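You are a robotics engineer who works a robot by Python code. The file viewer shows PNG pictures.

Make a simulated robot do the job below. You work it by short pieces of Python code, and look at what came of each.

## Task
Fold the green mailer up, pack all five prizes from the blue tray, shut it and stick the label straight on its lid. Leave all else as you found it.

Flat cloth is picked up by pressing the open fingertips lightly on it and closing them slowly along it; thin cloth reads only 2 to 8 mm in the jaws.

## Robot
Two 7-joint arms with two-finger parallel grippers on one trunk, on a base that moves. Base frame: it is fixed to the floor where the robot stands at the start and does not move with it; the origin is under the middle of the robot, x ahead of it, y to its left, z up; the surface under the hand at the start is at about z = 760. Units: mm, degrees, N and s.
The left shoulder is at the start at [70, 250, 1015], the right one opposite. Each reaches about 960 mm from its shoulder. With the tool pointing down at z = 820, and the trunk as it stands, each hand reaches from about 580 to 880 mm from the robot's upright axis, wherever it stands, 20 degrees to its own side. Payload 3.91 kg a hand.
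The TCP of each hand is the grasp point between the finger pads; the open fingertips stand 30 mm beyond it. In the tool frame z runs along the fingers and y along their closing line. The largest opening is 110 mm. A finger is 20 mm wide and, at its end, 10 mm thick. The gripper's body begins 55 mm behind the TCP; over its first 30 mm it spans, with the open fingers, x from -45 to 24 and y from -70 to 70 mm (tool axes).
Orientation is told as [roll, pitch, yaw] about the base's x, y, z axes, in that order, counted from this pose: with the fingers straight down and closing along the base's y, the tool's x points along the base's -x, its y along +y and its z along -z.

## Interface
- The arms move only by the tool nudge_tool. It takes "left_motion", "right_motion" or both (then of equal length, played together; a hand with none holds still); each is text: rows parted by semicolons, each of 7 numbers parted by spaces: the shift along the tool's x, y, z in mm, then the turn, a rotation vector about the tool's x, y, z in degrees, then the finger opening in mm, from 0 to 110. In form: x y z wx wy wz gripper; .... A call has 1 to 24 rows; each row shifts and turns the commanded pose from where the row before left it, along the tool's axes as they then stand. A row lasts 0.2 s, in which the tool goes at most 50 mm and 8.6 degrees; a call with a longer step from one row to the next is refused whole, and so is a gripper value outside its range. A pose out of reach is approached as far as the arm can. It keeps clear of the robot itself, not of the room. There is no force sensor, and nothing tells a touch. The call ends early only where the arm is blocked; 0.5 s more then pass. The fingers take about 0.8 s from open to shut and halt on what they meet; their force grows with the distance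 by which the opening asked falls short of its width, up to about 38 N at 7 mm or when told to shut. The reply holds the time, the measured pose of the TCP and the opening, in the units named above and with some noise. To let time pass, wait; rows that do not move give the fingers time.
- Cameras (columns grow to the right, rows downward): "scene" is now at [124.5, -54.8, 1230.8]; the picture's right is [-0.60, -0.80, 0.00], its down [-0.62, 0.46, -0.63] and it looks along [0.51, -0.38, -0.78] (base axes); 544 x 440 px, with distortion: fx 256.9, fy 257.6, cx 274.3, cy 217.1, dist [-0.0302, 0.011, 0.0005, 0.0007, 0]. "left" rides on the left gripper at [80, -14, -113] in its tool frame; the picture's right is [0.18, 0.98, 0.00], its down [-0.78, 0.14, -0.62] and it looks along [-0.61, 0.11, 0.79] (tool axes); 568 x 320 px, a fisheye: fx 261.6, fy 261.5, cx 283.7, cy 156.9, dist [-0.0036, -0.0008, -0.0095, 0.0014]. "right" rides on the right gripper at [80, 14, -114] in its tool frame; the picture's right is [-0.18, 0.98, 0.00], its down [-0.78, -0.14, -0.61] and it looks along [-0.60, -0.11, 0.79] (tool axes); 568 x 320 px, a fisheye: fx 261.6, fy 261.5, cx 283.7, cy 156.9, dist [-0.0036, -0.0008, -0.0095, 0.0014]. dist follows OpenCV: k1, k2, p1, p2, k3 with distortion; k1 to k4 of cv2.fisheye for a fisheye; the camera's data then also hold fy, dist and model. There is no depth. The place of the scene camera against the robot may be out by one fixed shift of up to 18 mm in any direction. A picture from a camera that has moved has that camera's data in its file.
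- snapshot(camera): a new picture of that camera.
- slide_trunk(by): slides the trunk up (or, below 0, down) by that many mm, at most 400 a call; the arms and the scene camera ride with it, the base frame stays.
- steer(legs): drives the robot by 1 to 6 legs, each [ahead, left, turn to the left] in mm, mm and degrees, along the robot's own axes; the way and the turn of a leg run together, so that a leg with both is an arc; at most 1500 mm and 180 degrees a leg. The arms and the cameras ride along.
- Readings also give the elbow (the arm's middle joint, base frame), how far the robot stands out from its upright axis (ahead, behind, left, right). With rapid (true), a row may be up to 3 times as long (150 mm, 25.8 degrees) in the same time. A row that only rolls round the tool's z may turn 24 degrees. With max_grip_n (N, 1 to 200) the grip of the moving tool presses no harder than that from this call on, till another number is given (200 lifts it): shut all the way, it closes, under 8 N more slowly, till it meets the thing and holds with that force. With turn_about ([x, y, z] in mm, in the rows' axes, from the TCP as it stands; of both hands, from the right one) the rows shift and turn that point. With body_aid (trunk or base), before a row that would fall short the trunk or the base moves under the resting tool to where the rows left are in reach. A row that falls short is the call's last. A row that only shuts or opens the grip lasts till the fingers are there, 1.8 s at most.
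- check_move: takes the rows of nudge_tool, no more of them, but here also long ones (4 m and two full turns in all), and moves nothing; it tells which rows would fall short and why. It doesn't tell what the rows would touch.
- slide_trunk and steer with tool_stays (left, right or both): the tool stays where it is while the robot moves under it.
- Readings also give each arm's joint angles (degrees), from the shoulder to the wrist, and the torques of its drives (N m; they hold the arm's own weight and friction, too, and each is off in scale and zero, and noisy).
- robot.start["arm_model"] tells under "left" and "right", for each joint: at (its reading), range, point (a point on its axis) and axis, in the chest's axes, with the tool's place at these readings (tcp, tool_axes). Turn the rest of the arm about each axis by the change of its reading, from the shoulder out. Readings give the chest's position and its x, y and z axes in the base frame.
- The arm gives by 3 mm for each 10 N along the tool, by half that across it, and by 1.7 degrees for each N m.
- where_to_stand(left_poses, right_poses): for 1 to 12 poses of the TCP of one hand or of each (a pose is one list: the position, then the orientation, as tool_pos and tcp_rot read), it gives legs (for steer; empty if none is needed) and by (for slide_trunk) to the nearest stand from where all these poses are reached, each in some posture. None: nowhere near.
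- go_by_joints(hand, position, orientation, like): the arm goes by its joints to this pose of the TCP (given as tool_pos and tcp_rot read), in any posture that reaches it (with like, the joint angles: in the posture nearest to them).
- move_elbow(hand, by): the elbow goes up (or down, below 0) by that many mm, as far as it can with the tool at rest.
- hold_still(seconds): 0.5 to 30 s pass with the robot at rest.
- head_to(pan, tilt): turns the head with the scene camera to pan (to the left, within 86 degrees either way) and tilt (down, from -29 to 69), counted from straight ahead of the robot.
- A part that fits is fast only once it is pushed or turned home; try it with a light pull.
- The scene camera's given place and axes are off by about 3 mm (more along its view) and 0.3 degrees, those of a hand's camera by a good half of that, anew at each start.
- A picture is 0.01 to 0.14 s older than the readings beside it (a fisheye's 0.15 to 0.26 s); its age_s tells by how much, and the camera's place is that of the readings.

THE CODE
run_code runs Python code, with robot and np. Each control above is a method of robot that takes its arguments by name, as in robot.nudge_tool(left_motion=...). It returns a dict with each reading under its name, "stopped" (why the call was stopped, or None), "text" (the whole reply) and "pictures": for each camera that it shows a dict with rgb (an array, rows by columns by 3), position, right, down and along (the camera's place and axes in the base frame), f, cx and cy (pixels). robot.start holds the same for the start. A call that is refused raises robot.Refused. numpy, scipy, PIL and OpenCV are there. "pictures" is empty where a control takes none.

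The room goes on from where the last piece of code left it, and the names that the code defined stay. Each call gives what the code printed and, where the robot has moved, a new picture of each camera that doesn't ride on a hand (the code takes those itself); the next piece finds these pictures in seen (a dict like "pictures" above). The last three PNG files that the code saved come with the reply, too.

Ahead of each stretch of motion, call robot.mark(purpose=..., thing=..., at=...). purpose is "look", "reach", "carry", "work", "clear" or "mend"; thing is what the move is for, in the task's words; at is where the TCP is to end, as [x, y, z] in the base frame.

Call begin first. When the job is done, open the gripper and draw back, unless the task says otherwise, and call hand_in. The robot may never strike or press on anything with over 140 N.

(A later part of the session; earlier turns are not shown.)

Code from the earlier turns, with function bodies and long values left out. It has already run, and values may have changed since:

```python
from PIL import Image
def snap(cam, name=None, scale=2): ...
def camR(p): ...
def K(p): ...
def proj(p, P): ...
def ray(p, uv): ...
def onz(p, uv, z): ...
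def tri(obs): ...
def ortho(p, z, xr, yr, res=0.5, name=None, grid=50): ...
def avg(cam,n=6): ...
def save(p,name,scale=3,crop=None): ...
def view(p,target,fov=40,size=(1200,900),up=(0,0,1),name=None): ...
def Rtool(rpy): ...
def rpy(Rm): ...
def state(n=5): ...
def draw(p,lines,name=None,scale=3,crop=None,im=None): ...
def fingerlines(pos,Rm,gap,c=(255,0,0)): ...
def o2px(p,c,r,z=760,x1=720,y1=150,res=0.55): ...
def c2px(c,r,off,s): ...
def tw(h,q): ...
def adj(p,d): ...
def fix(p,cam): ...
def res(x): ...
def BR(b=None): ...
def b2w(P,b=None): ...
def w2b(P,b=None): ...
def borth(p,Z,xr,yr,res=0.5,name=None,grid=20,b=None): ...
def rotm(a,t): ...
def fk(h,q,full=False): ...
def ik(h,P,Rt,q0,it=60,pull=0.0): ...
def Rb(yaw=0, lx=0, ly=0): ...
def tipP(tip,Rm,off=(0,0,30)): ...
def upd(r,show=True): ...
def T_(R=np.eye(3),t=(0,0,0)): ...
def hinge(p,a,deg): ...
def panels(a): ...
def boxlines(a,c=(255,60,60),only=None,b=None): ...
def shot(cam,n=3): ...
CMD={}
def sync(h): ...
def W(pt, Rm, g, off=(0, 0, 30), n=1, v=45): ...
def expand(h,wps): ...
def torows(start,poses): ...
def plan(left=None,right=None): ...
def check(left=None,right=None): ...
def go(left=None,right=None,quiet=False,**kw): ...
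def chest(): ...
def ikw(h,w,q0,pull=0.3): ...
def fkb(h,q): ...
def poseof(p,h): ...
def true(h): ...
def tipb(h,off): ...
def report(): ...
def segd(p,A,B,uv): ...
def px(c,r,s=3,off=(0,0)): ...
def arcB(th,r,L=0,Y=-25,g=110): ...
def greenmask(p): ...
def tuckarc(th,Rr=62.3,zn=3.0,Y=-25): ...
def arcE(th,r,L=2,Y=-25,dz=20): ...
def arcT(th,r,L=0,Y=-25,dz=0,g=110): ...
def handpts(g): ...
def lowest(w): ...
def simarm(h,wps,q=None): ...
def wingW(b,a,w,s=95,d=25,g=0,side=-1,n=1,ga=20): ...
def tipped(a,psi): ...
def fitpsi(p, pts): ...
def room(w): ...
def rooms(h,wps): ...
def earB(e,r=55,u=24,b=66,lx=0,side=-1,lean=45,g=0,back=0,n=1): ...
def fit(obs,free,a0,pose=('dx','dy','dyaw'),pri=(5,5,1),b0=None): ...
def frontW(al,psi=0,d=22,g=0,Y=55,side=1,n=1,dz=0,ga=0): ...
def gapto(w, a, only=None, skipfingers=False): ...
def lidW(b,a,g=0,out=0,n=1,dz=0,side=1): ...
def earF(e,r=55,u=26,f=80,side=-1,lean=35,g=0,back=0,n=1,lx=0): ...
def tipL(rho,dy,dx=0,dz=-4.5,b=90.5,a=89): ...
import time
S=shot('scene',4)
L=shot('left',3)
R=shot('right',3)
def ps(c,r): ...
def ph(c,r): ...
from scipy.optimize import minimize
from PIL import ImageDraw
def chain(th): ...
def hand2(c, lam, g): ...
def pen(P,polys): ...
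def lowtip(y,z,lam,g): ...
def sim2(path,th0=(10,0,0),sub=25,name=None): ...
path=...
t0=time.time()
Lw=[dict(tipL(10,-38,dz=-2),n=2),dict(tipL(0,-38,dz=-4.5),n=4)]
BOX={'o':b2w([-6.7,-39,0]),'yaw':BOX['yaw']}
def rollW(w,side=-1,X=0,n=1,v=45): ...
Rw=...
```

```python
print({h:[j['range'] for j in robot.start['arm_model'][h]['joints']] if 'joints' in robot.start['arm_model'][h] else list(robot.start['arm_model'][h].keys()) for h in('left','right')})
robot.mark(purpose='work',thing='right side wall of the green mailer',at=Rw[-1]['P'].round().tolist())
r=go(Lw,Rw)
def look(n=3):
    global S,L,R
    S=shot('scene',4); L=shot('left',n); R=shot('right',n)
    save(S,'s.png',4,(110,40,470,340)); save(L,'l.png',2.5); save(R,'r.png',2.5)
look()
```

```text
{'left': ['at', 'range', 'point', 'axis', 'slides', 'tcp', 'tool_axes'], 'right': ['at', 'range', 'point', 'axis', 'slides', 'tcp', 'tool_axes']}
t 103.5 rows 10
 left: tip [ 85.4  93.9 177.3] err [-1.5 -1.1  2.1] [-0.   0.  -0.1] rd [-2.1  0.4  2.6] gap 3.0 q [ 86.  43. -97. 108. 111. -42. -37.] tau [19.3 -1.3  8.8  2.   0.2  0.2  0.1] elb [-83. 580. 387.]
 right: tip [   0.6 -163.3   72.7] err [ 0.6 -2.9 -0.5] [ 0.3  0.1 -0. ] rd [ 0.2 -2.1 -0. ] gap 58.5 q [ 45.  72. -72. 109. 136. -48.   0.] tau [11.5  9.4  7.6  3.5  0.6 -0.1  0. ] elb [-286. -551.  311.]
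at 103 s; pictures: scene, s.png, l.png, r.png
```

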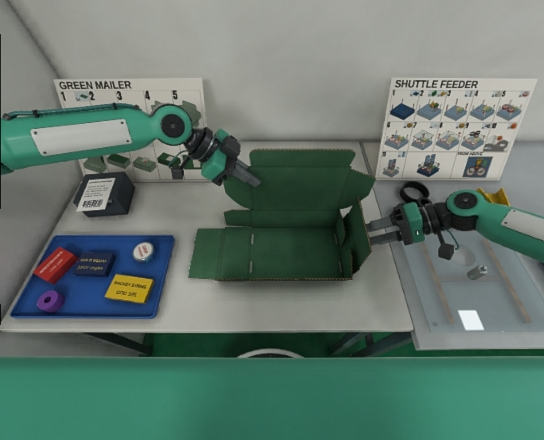

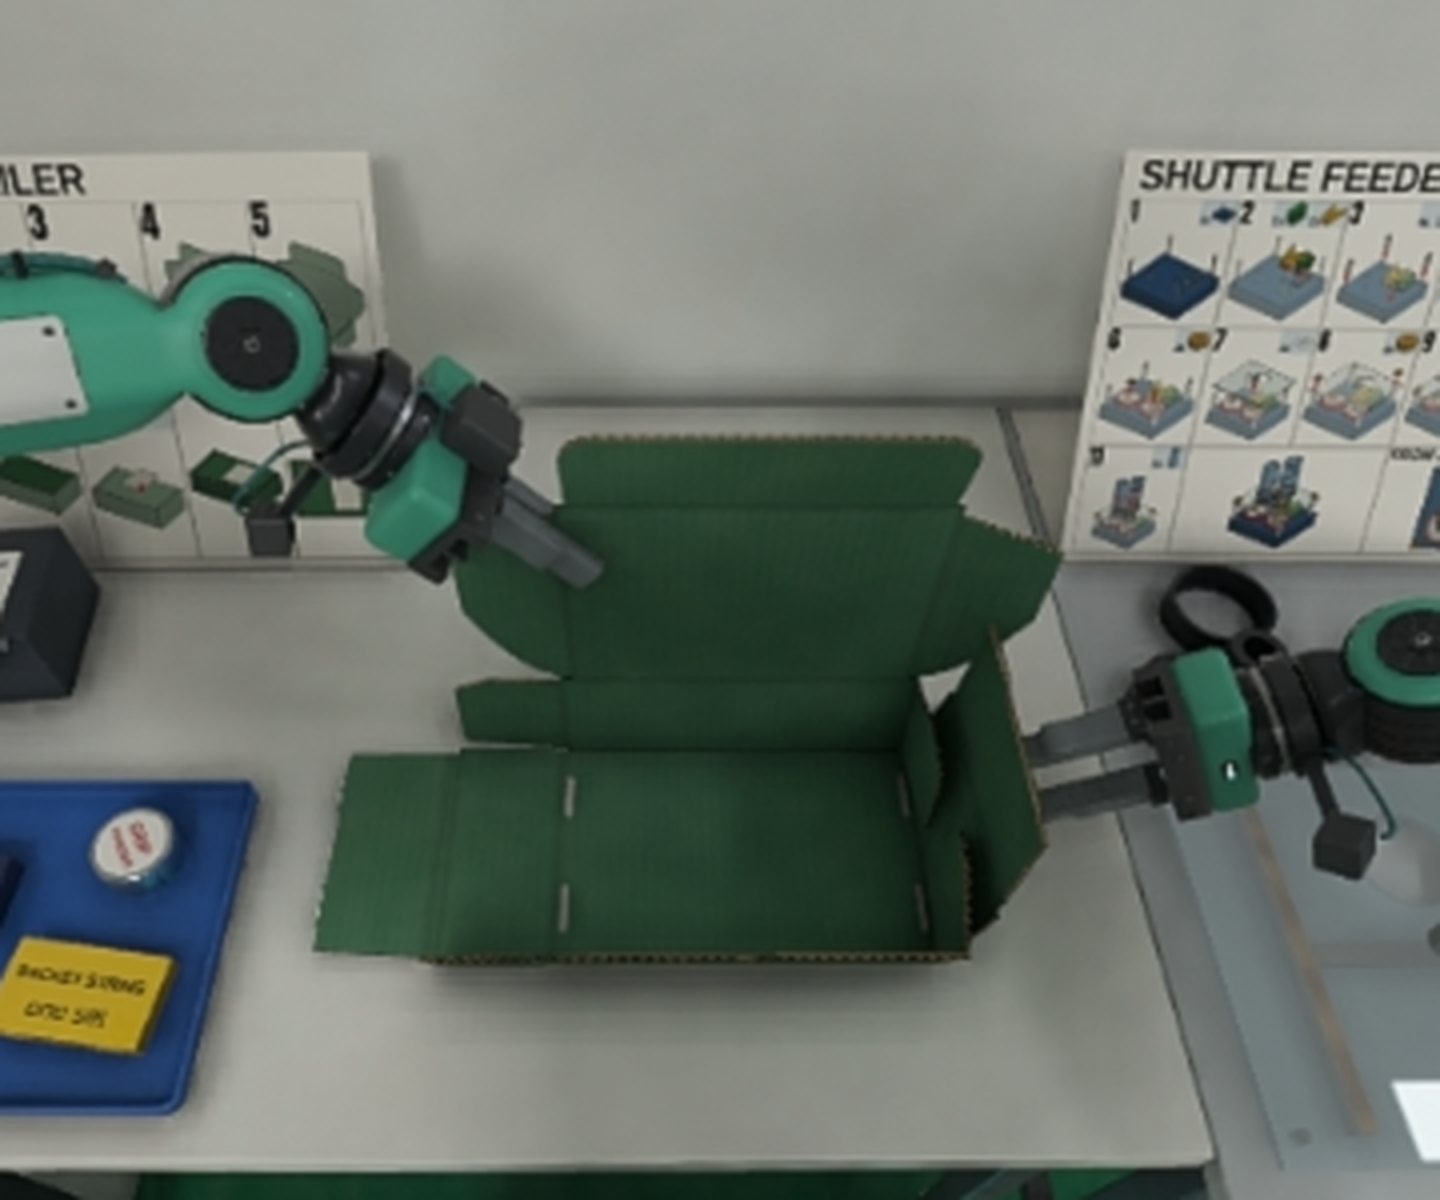

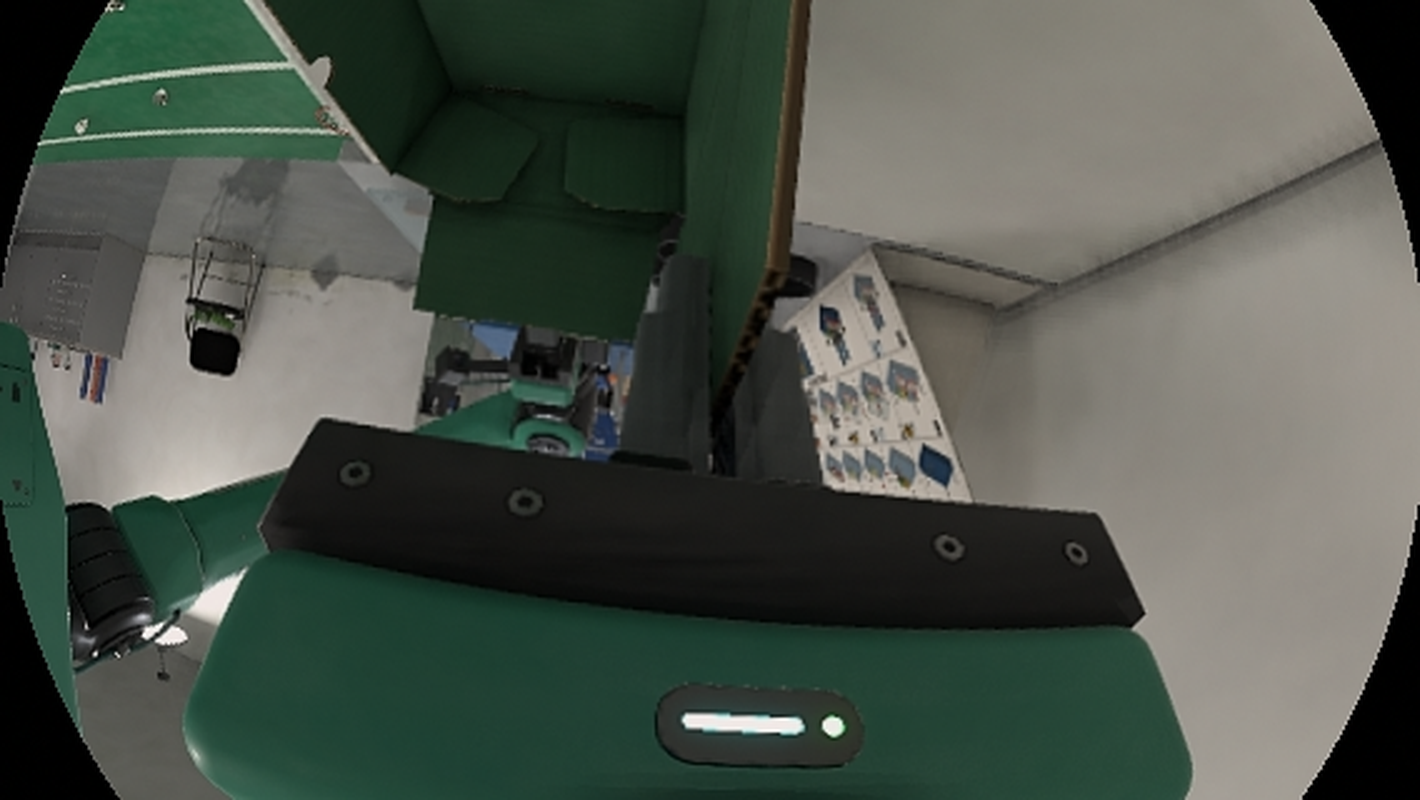

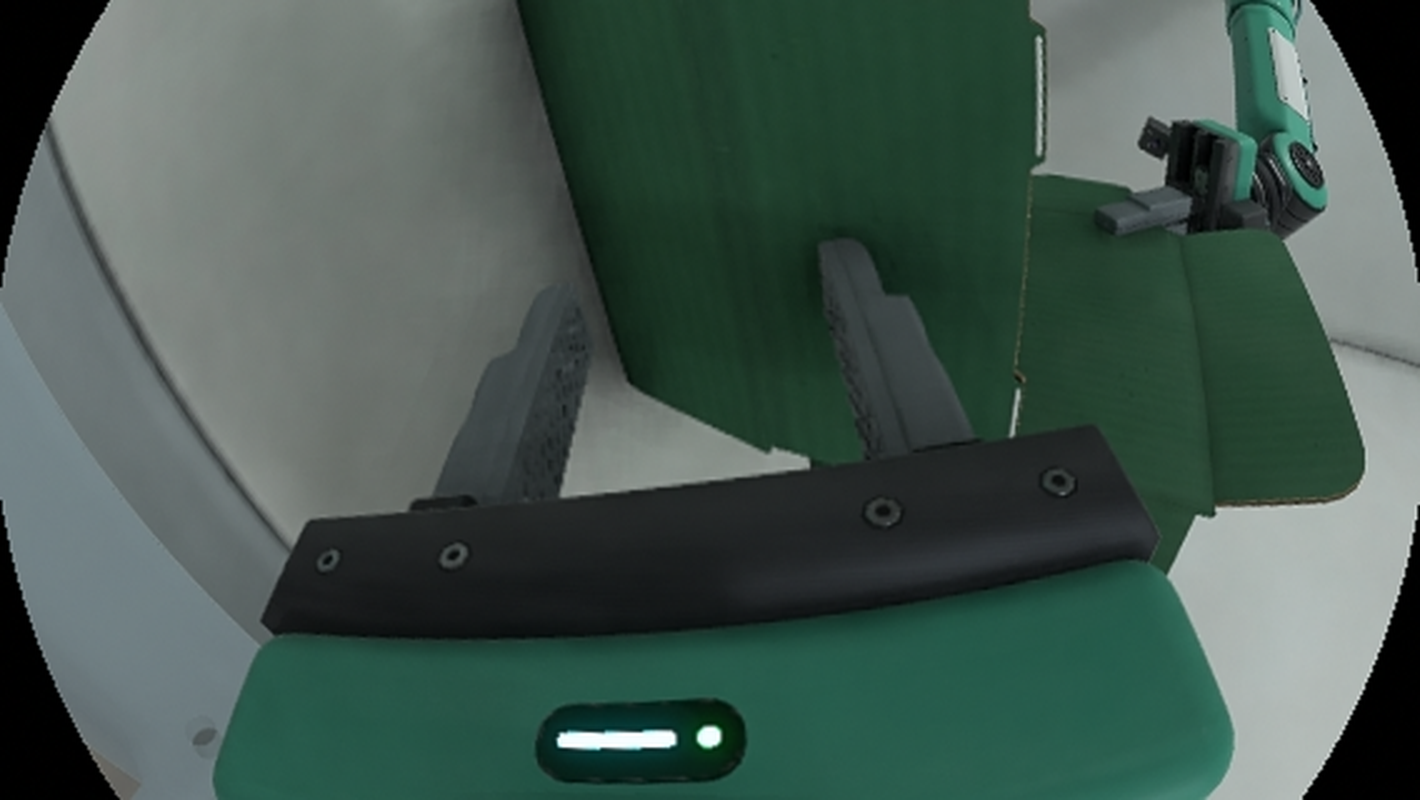

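```python
obs=[(S,'iR',2,ps(992,626)),(S,'iR',3,ps(1046,845)),(S,'oR',3,ps(999,917)),
(S,'slot',7,ps(901,775)),(S,'slot',6,ps(907,815)),(S,'slot',5,ps(918,884)),(S,'slot',4,ps(926,931)),
(S,'slot',3,ps(571,776)),(S,'slot',2,ps(569,816)),(S,'slot',1,ps(565,884)),(S,'slot',0,ps(563,931)),
(S,'front',1,ps(968,958)),(S,'eFR',2,ps(964,832)),(S,'iL',2,ps(352,755)),(S,'iL',3,ps(315,950)),(S,'back',1,ps(919,677)),
(R,'oR',1,ph(630,383)),(R,'oR',(0,1),ph(545,100)),(R,'oR',2,ph(770,454)),(R,'iR',(2,3),ph(1028,230)),
(L,'eFR',1,ph(538,143)),(L,'eFR',2,ph(500,201)),(L,'eFR',4,ph(394,172)),(L,'eBR',1,ph(570,120)),(L,'eBR',2,ph(565,190)),(L,'iR',3,ph(414,307))]
a,b=fit(obs,['oR','sR','iR','front','back','eFR','eBR'],dict(oR=54,sR=37,iR=32,front=70,back=85,eFR=73,eBR=77),pose=('dx','dy','dyaw'),pri=(10,10,3))
draw(S,boxlines(a,b=b,only=['base','front','back','oR','sR','iR','eFR','eBR','oL','iL']),'s.png',5,(180,160,400,300))
draw(R,boxlines(a,b=b,only=['oR','sR','iR'])+fingerlines(*true('right'),58.5),'r.png',2.5);
print(robot.start['arm_model']['right']['range'])
```

```text
{'oR': 75.6, 'sR': -13.4, 'iR': 29.2, 'front': 69.8, 'back': 82.0, 'eFR': 84.5, 'eBR': 89.9, 'dx': -5.0, 'dy': -1.4, 'dyaw': -0.1} res [ 0.1  0.1 -0.3 -0.1  0.7  0.2  0.5  0.2  0.5  0.2  0.5  0.2  0.3 -0.2  0.4 -0.2  0.4 -0.3  0.4  0.   0.3 -0.3  0.7  0.4  0.3  0.4  0.6  0.3  0.4  0.2  1.
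  0.5  0.8 -0.3  1.5 -0.8 -1.2 -0.   1.9 -1.2 -0.6  0.8 -0.2 -0.5  1.4 -0.6  0.7  0.4  0.1  0.4]
[[-66.0, 170.0], [-23.0, 147.0], [-147.0, 147.0], [2.0, 144.0], [-164.0, 164.0], [-115.0, 115.0], [-172.0, 172.0]]
at 103 s; pictures: s.png, r.png
```

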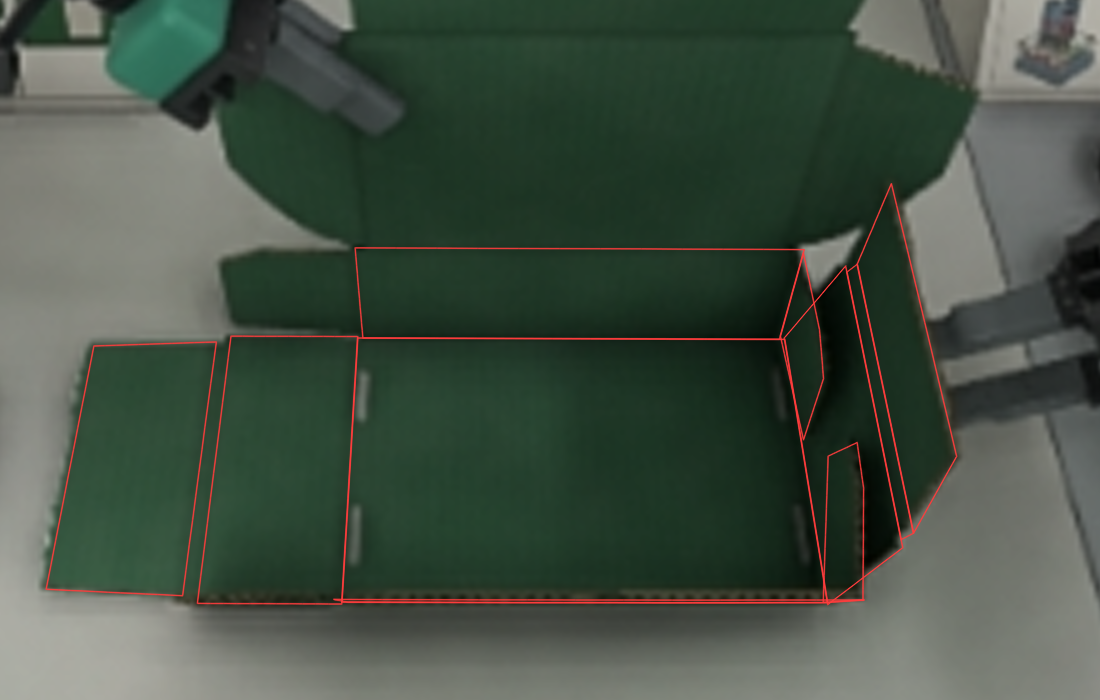

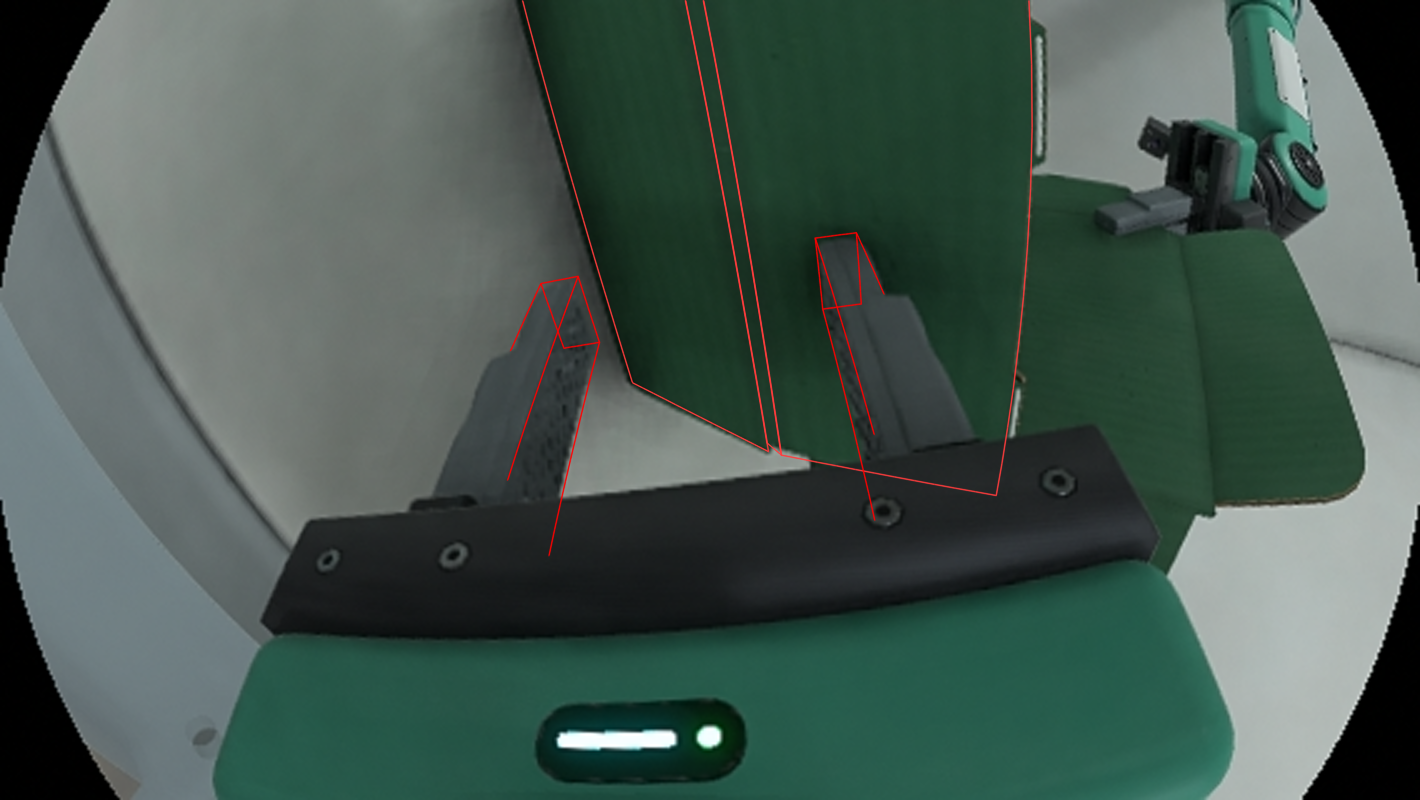

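```python
BOX=b
def Ecr(t,ty=28,h=0.31,fr=3):
    t=np.abs(np.asarray(t,float)); e=np.where(t<ty,0.5*t**2,0.5*ty**2+ty*(t-ty)+0.5*h*(t-ty)**2)+fr*np.sqrt(t**2+1)
    return 75*np.radians(1)**2*e.sum()
def sim2(path,th0=(10,0,0),sub=20,name=None):
    th=np.array(th0,float); res=[]; prev=np.array(path[0],float)
    for w in path:
        w=np.array(w,float); mx=0
        for i in range(1,sub+1):
            x=prev+(w-prev)*i/sub; polys=hand2(x[:2],x[2],x[3])
            def E(t):
                P=chain(t)
                return Ecr(t)+0.05*((P[0,1]+P[1,1])/2+(P[2,1]+P[3,1])/2)+3*pen(P,polys)+0.03*max(t[0]-88,0)**2+5*max(-P[3,1],0)**2
            for _ in range(3): th=minimize(E,th,method='SLSQP',bounds=[(v-1.5,v+1.5) for v in th],options=dict(eps=1e-3,maxiter=15)).x
            mx=max(mx,th[0])
        prev=w; res.append((w,th.copy())); print(w.round(0),'->',th.round(0),'alpha',round(th.sum()),'max outer',round(mx),'pen',round(pen(chain(th),polys),2))
    if name:
        im=Image.new('RGB',(1500,380*int(np.ceil(len(res)/4))),'white'); d=ImageDraw.Draw(im)
        for i,(w,t) in enumerate(res):
            f=lambda p:(375*(i%4)+220+p[0]*1.3,380*(i//4)+340-p[1]*1.3)
            for q in hand2(w[:2],w[2],w[3]): d.polygon([f(p) for p in q],outline='black')
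            d.line([f(p) for p in chain(t)],fill='green',width=3); d.line([f((-160,-2)),f((90,-2))],fill='gray'); d.line([f((3,3)),f((3,80))],fill='red')
        im.save(name)
path=[(-39,73,60,58.5),lowtip(-48,55,62,80),lowtip(-16,50,62,82),lowtip(-3,46,56,82),lowtip(-2.5,44,42,76),lowtip(-2.5,44,28,67),lowtip(-2.5,42,12,57),lowtip(-2,35,0,42),lowtip(-2,22,0,22)]
sim2(path,th0=(76,8,8),name='s.png')
```

```text
[-39.  73.  60.  58.] -> [73. 14. 10.] alpha 97 max outer 73 pen 0.01
[-29.  90.  62.  80.] -> [67. 24. 21.] alpha 112 max outer 73 pen 0.01
[ 3. 86. 62. 82.] -> [83. 23. 20.] alpha 125 max outer 83 pen 0.01
[20. 80. 56. 82.] -> [89. 27. 24.] alpha 140 max outer 89 pen 0.01
[26. 69. 42. 76.] -> [89. 44. 29.] alpha 162 max outer 89 pen 0.01
[27. 60. 28. 67.] -> [88. 54. 40.] alpha 182 max outer 89 pen 0.02
[25. 48. 12. 57.] -> [88. 64. 54.] alpha 205 max outer 88 pen 0.04
[19. 35.  0. 42.] -> [89. 74. 68.] alpha 231 max outer 89 pen 0.03
[ 9. 22.  0. 22.] -> [89. 85. 83.] alpha 257 max outer 89 pen 0.04
at 103 s; pictures: s.png
```

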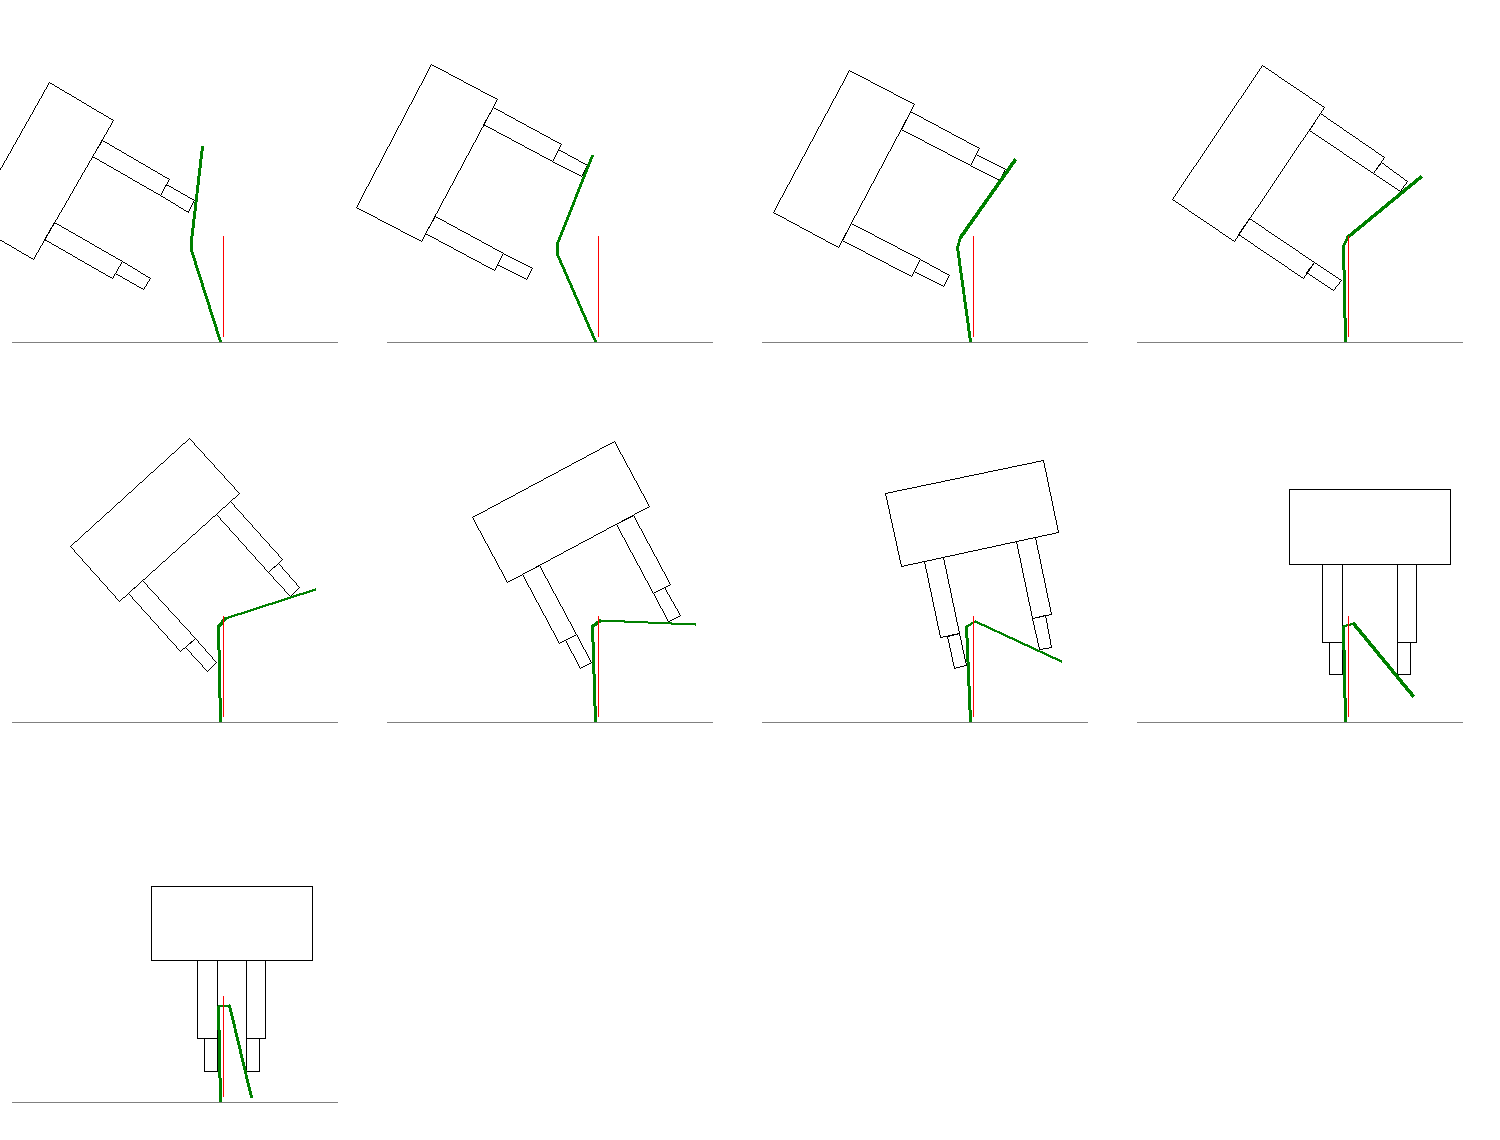

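```python
def shifted(h,d,n=1,g=None):
    c=CMD[h]; return dict(P=c['P']+BR()@np.asarray(d,float),R=c['R'].copy(),g=c['g'] if g is None else g,n=n)
Rw=[rollW(w,n=n) for w,n in zip(path[1:6],(2,2,2,2,2))]
Lw=[shifted('left',(-5,0,0),n=6)]
check(Lw,Rw)
robot.mark(purpose='work',thing='right side wall of the green mailer',at=Rw[-1]['P'].round().tolist())
r=go(Lw,Rw); look()
```

```text
10 rows: every row is in reach
t 105.9 rows 10
 left: tip [ 85.3  97.7 177. ] err [-1.6  1.2  1.7] [-0.1 -0.3 -0.1] rd [0.5 1.5 1.1] gap 3.0 q [ 86.  43. -97. 108. 110. -42. -37.] tau [18.4 -0.2  9.1  3.5  0.5  0.   0.2] elb [-83. 581. 382.]
 right: tip [  2.1 -97.4  63.7] err [ 2.  -1.8  3.8] [ 0.7 -0.1 -0.3] rd [ 0.4 -0.2  2.9] gap 67.2 q [ 66.  60. -87. 122.  86. -56.  57.] tau [11.1  3.5  4.2  2.3 -0.1 -0.2 -0. ] elb [-188. -515.  319.]
at 106 s; pictures: scene, s.png, l.png, r.png
```

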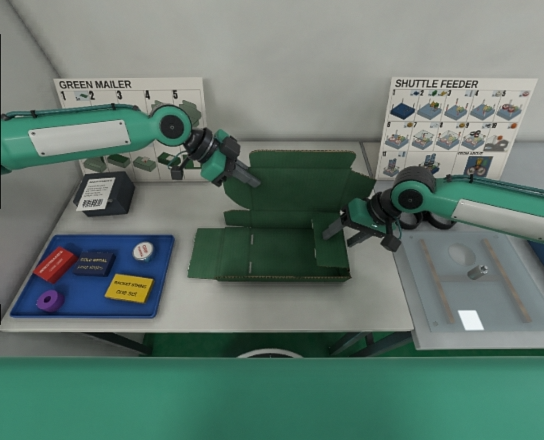

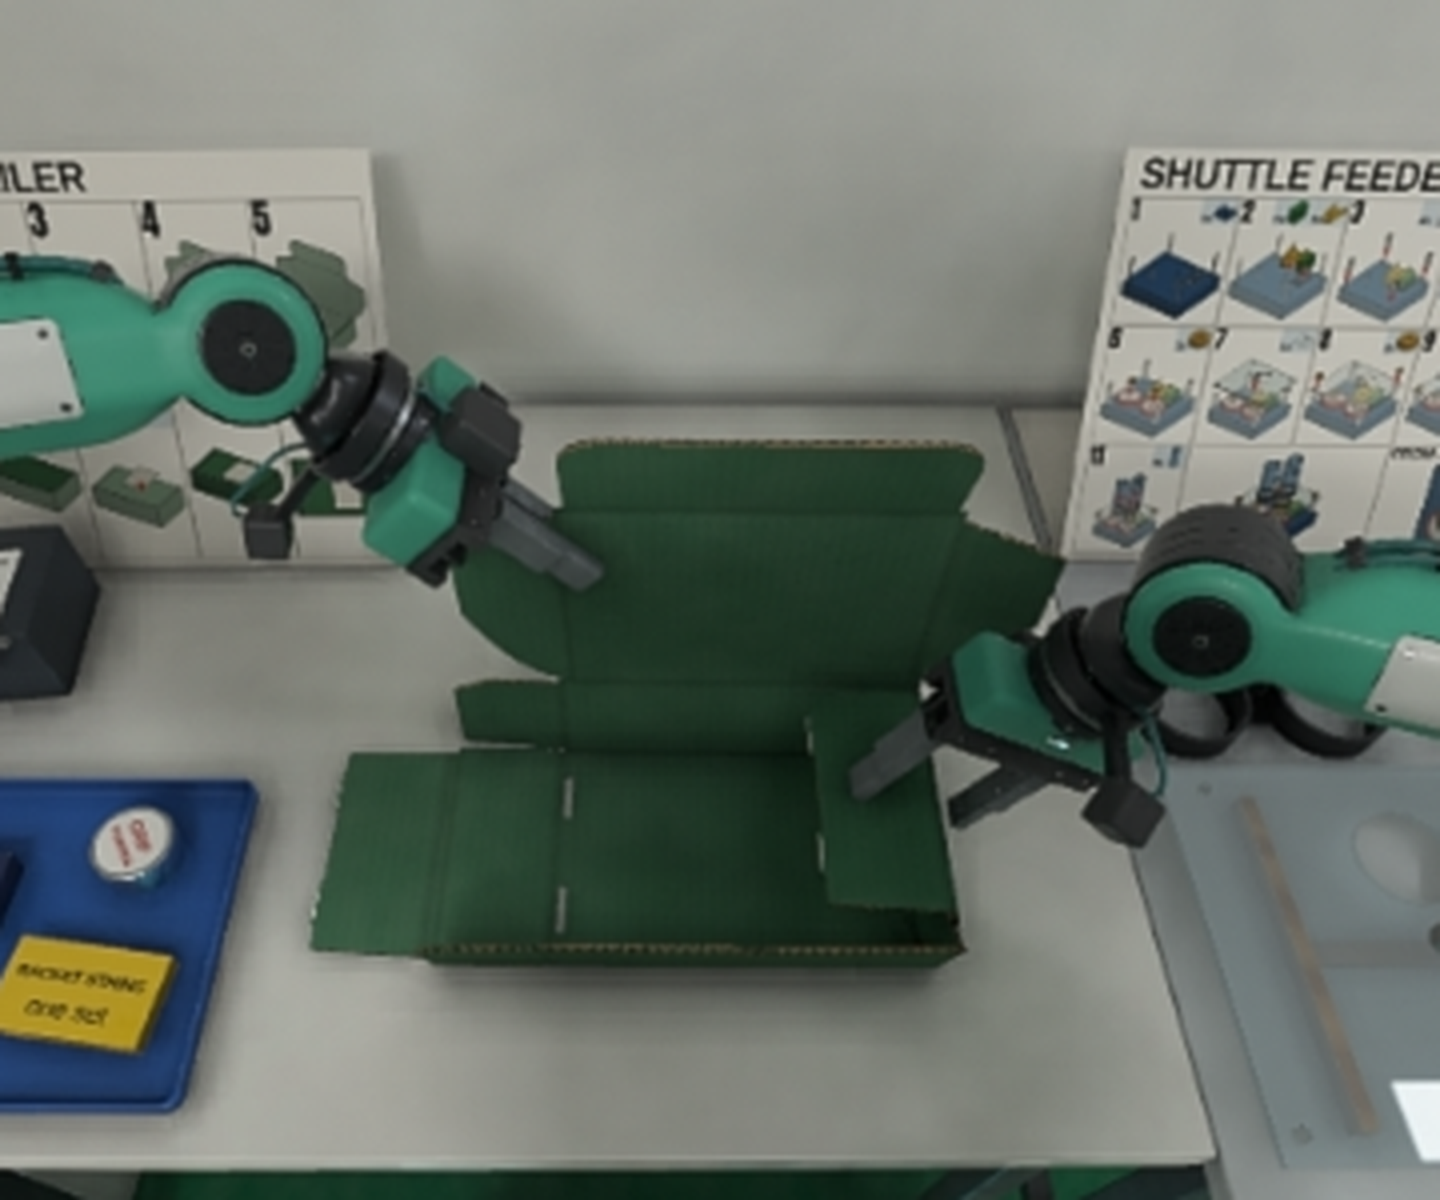

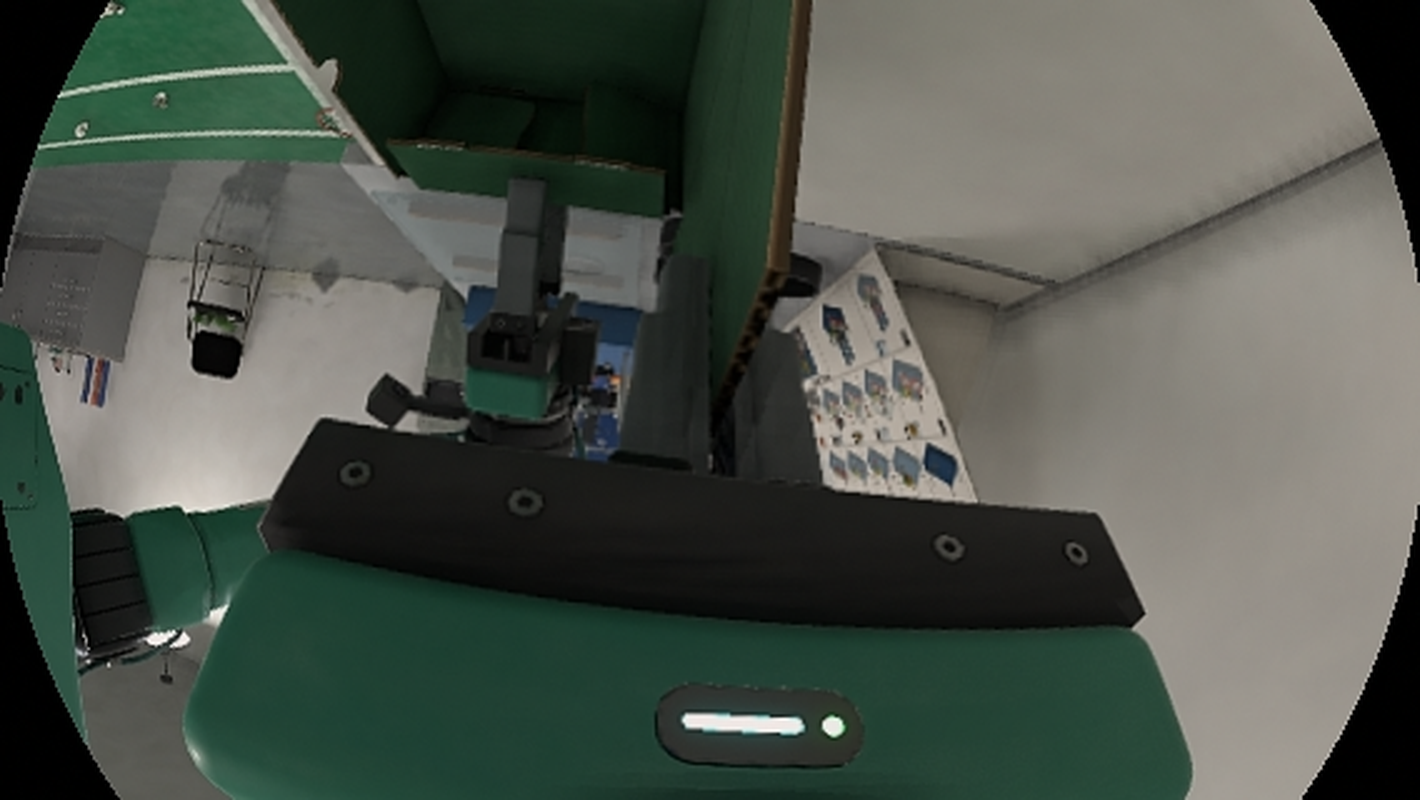

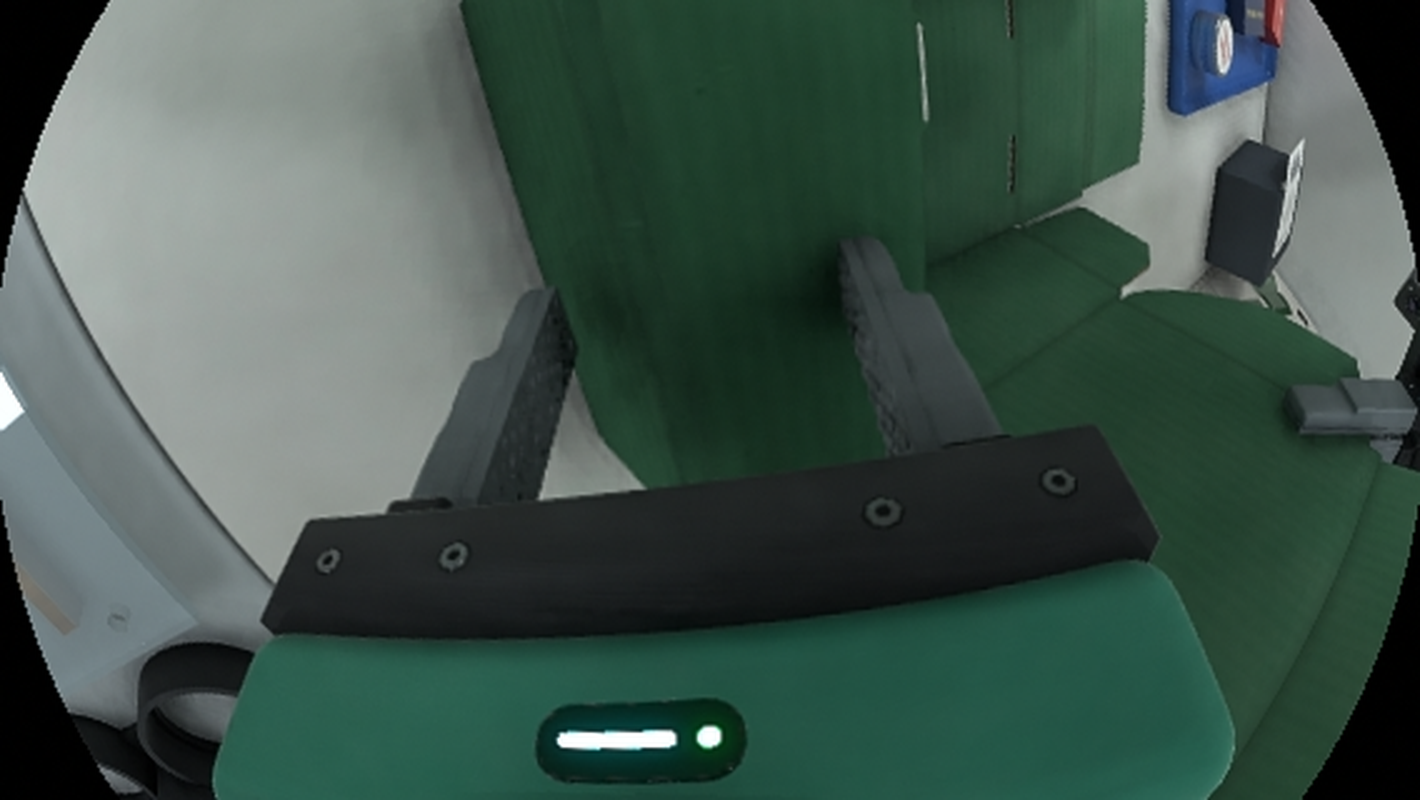

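```python
def bright(p,g=0.55,k=1.3):
    q=dict(p); q['rgb']=np.clip((np.asarray(p['rgb'],float)/255)**g*k*255,0,255); return q
L=shot('left',8); S=shot('scene',8)
save(bright(L),'l.png',9,(140,10,300,110)); save(bright(S),'s.png',10,(290,190,380,295))
```

```text
at 106 s; pictures: l.png, s.png
```

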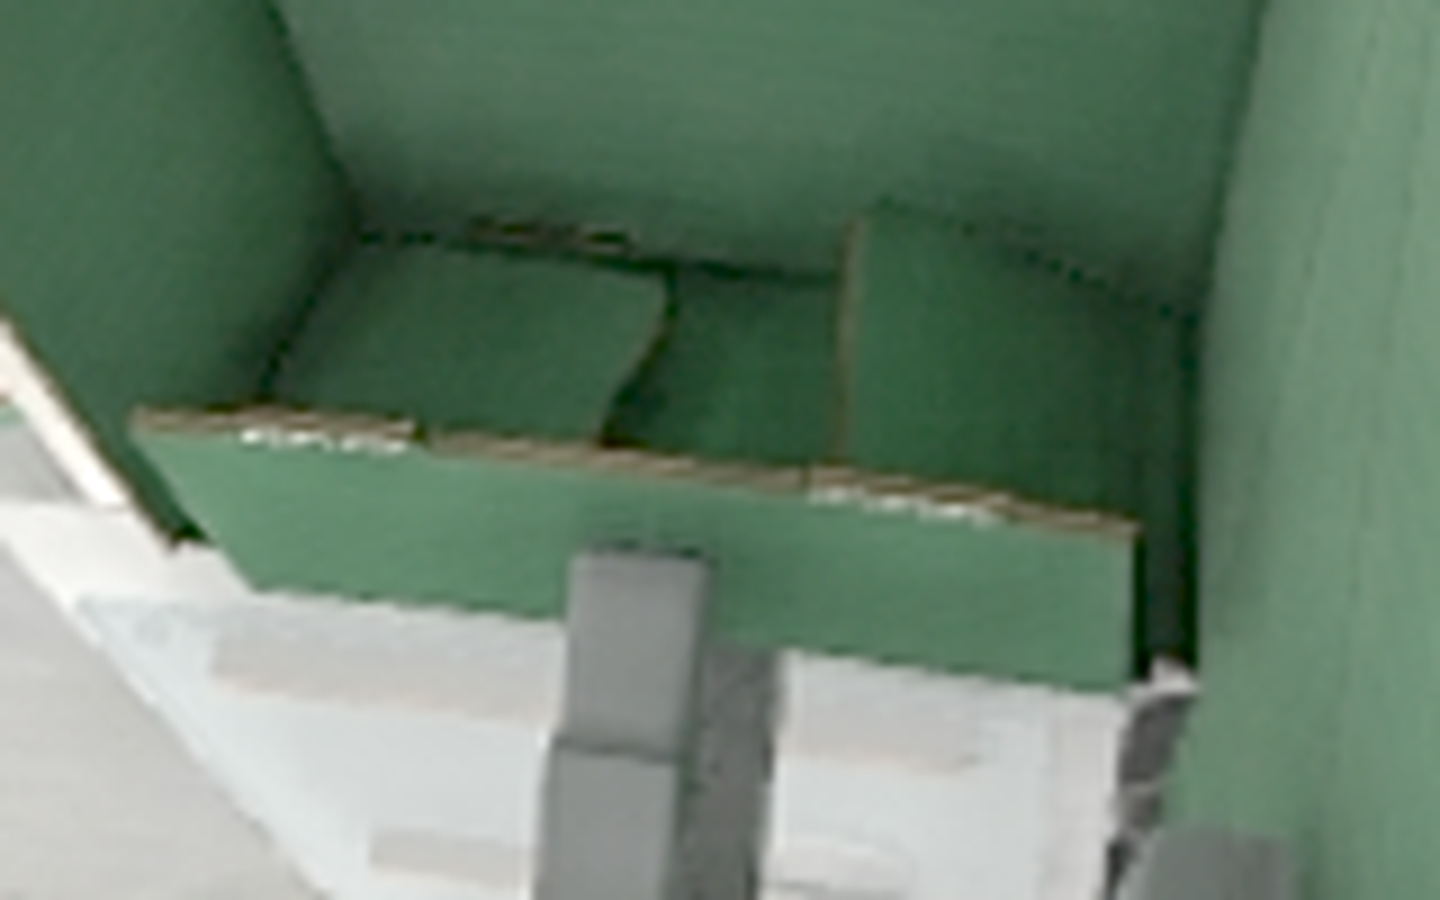

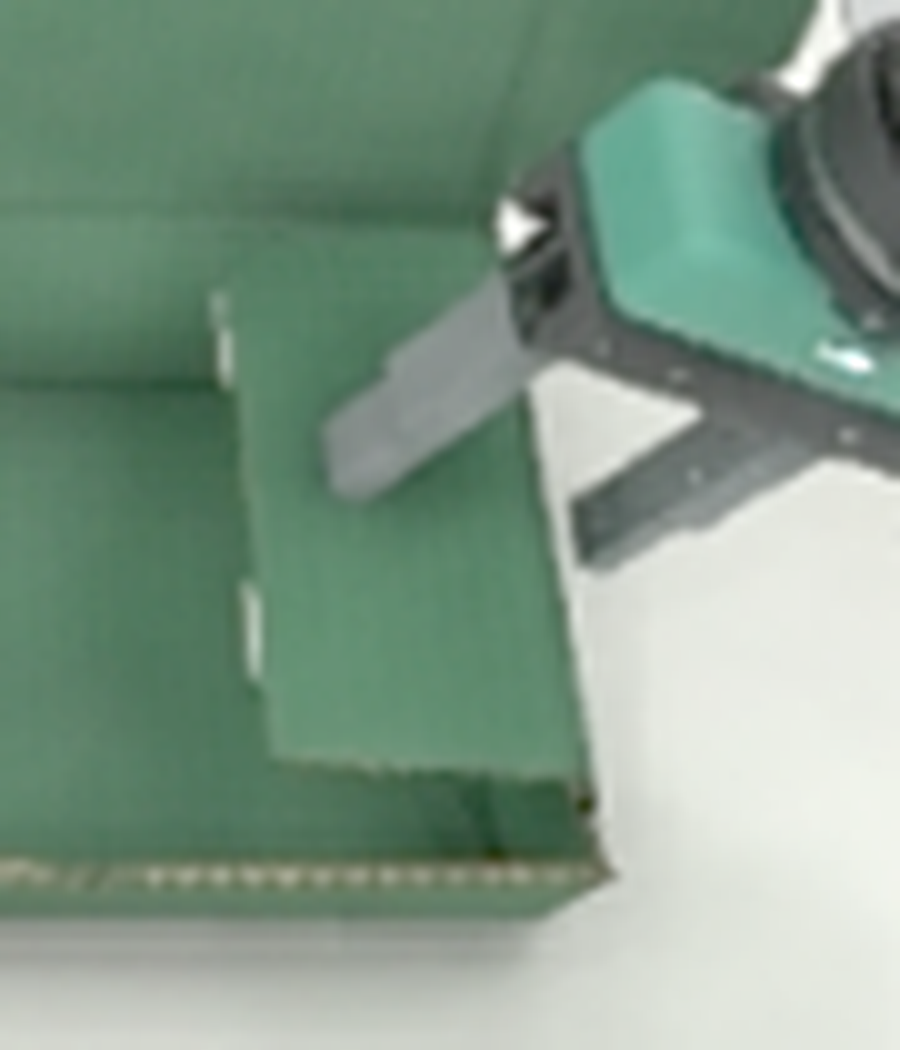

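```python
pl=lambda c,r: px(c,r,9,(140,10)); p10=lambda c,r: px(c,r,10,(290,190))
obs=[(L,'iR',3,pl(133,418)),(L,'iR',2,pl(1137,528)),(L,'eFR',1,pl(668,281)),(L,'eBR',1,pl(865,205)),(L,'eBR',(1,2),pl(845,400)),(L,'front',1,pl(172,545)),(L,'base',0,pl(360,228)),
(L,'iR',(0,1),pl(500,615)),(L,'iR',(0,1),pl(950,673)),
(S,'iR',3,p10(272,753)),(S,'front',1,p10(612,876)),(S,'oR',3,p10(595,803)),(S,'oR',(2,3),p10(545,500)),(S,'base',0,p10(548,912)),
(S,'slot',3,ps(570,776)),(S,'slot',2,ps(567,817)),(S,'slot',1,ps(563,887)),(S,'slot',0,ps(560,931)),(S,'iL',2,ps(351,754)),(S,'iL',3,ps(311,950)),(S,'back',2,ps(560,681)),
(R,'oR',1,ph(600,433)),(R,'oR',0,ph(461,5)),(R,'iR',(2,3),ph(924,200))]
a,b=fit(obs,['oR','sR','iR','front','back','eFR','eBR'],dict(oR=92,sR=45,iR=40,front=74,back=85,eFR=95,eBR=115),pose=('dx','dy','dyaw'),pri=(10,10,3))
draw(bright(L),boxlines(a,b=b,only=['base','front','back','oR','sR','iR','eFR','eBR']),'l.png',9,(140,10,300,110))
P=panels(a); print({k:P[k].round(0) for k in('eBR','eFR','sR','iR')})
```

```text
{'oR': 96.7, 'sR': 37.7, 'iR': 43.0, 'front': 73.7, 'back': 85.2, 'eFR': 114.4, 'eBR': 122.5, 'dx': -2.4, 'dy': 0.4, 'dyaw': -0.2} res [ 2.2 -0.2  2.2  1.  -0.3  0.2  0.7  0.6 -0.3  1.   1.   3.4  1.7  0.3 -0.  -0.4  0.1  1.6  0.9 -0.1 -0.4 -0.3  0.8  0.   0.6  0.   0.8 -0.2  0.8 -0.3  0.9
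  0.1  0.8  0.7  1.   0.5  0.8  0.6  1.6 -2.   0.7 -3.6 -0.2]
{'eBR': array([[  79., -120.,    3.],
       [  17.,  -80.,    9.],
       [  22.,  -80.,   61.],
       [  42.,  -93.,   70.],
       [  85., -120.,   71.]]), 'eFR': array([[ -80., -120.,    3.],
       [ -15.,  -89.,   23.],
       [ -30.,  -89.,   72.],
       [ -53.,  -99.,   77.],
       [ -99., -120.,   67.]]), 'sR': array([[ -76., -115.,   73.],
       [  76., -115.,   73.],
       [  76., -109.,   78.],
       [ -76., -109.,   78.]]), 'iR': array([[ -76., -109.,   78.],
       [  76., -109.,   78.],
       [  73.,  -39.,   81.],
       [ -73.,  -39.,   81.]])}
at 106 s; pictures: l.png
```

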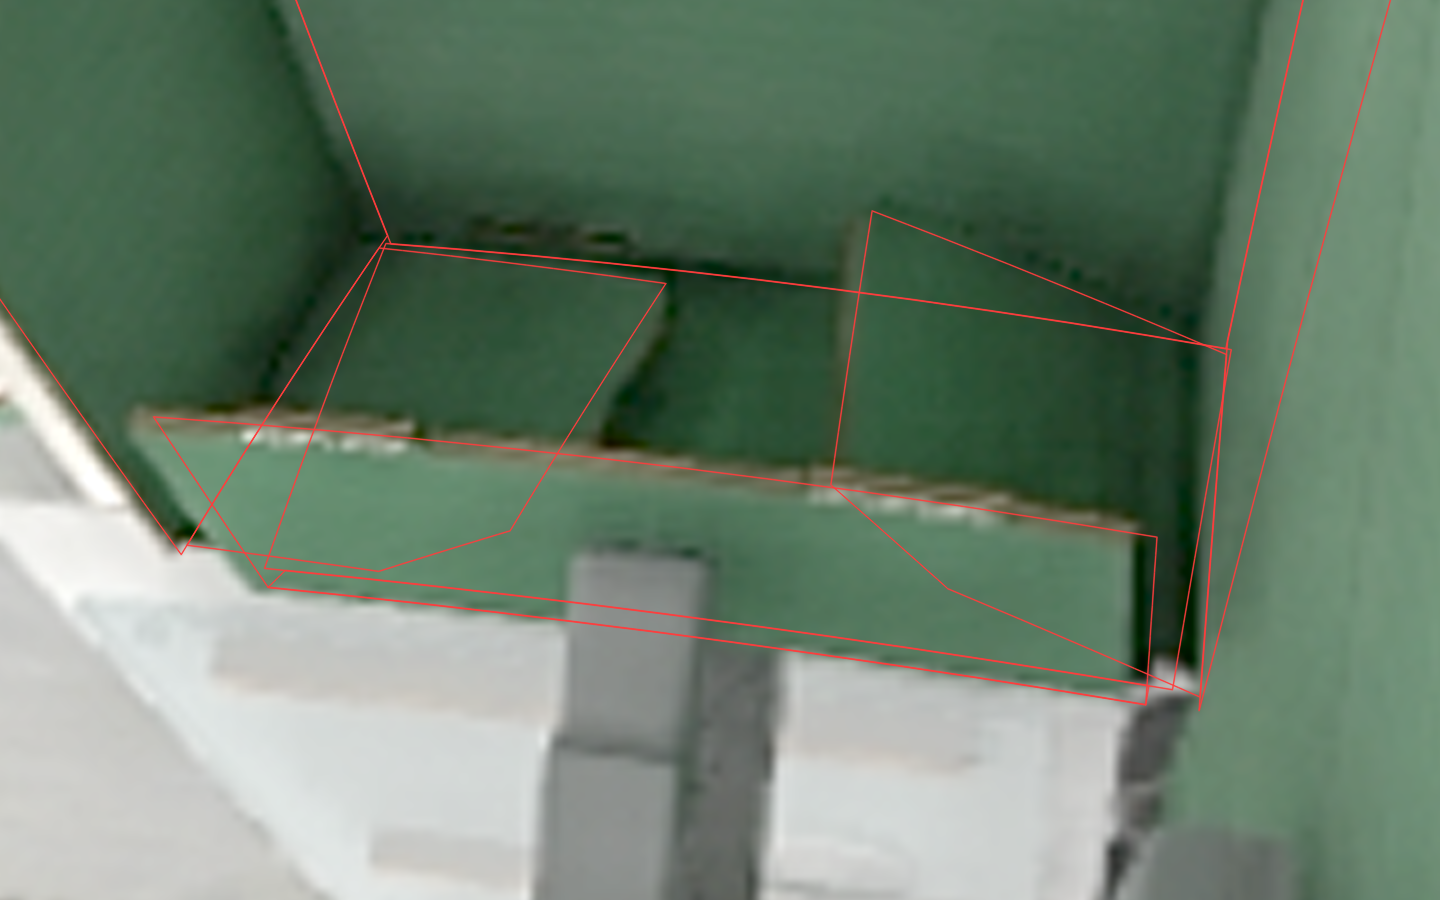

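```python
BOX=b
Rw=[rollW(lowtip(-5,43,31,57),X=1,n=2)]
robot.mark(purpose='work',thing='right side wall of the green mailer',at=Rw[-1]['P'].round().tolist())
r=go(None,Rw); look(6)
save(bright(L),'l.png',9,(140,10,300,110)); save(bright(S),'s.png',10,(290,190,380,295)); save(R,'r.png',2.5)
```

```text
t 106.9 rows 2
 left: tip [ 87.1  97.4 177.1] err [-1.8  1.1  1.8] [-0.1 -0.2 -0.1] rd [0.3 1.5 1.1] gap 3.0 q [ 86.  43. -97. 108. 110. -42. -37.] tau [18.2 -1.   9.   2.7  0.4  0.1  0.2] elb [-79. 577. 385.]
 right: tip [   3.5 -102.    62.8] err [2.3 1.  4.8] [ 1.2 -0.4 -0.2] rd [1.4 3.3 5.5] gap 58.7 q [ 64.  62. -86. 121.  89. -52.  52.] tau [ 8.7  7.1  2.6  0.4 -0.8 -1.7 -0.1] elb [-199. -524.  318.]
at 107 s; pictures: scene, l.png, s.png, r.png
```

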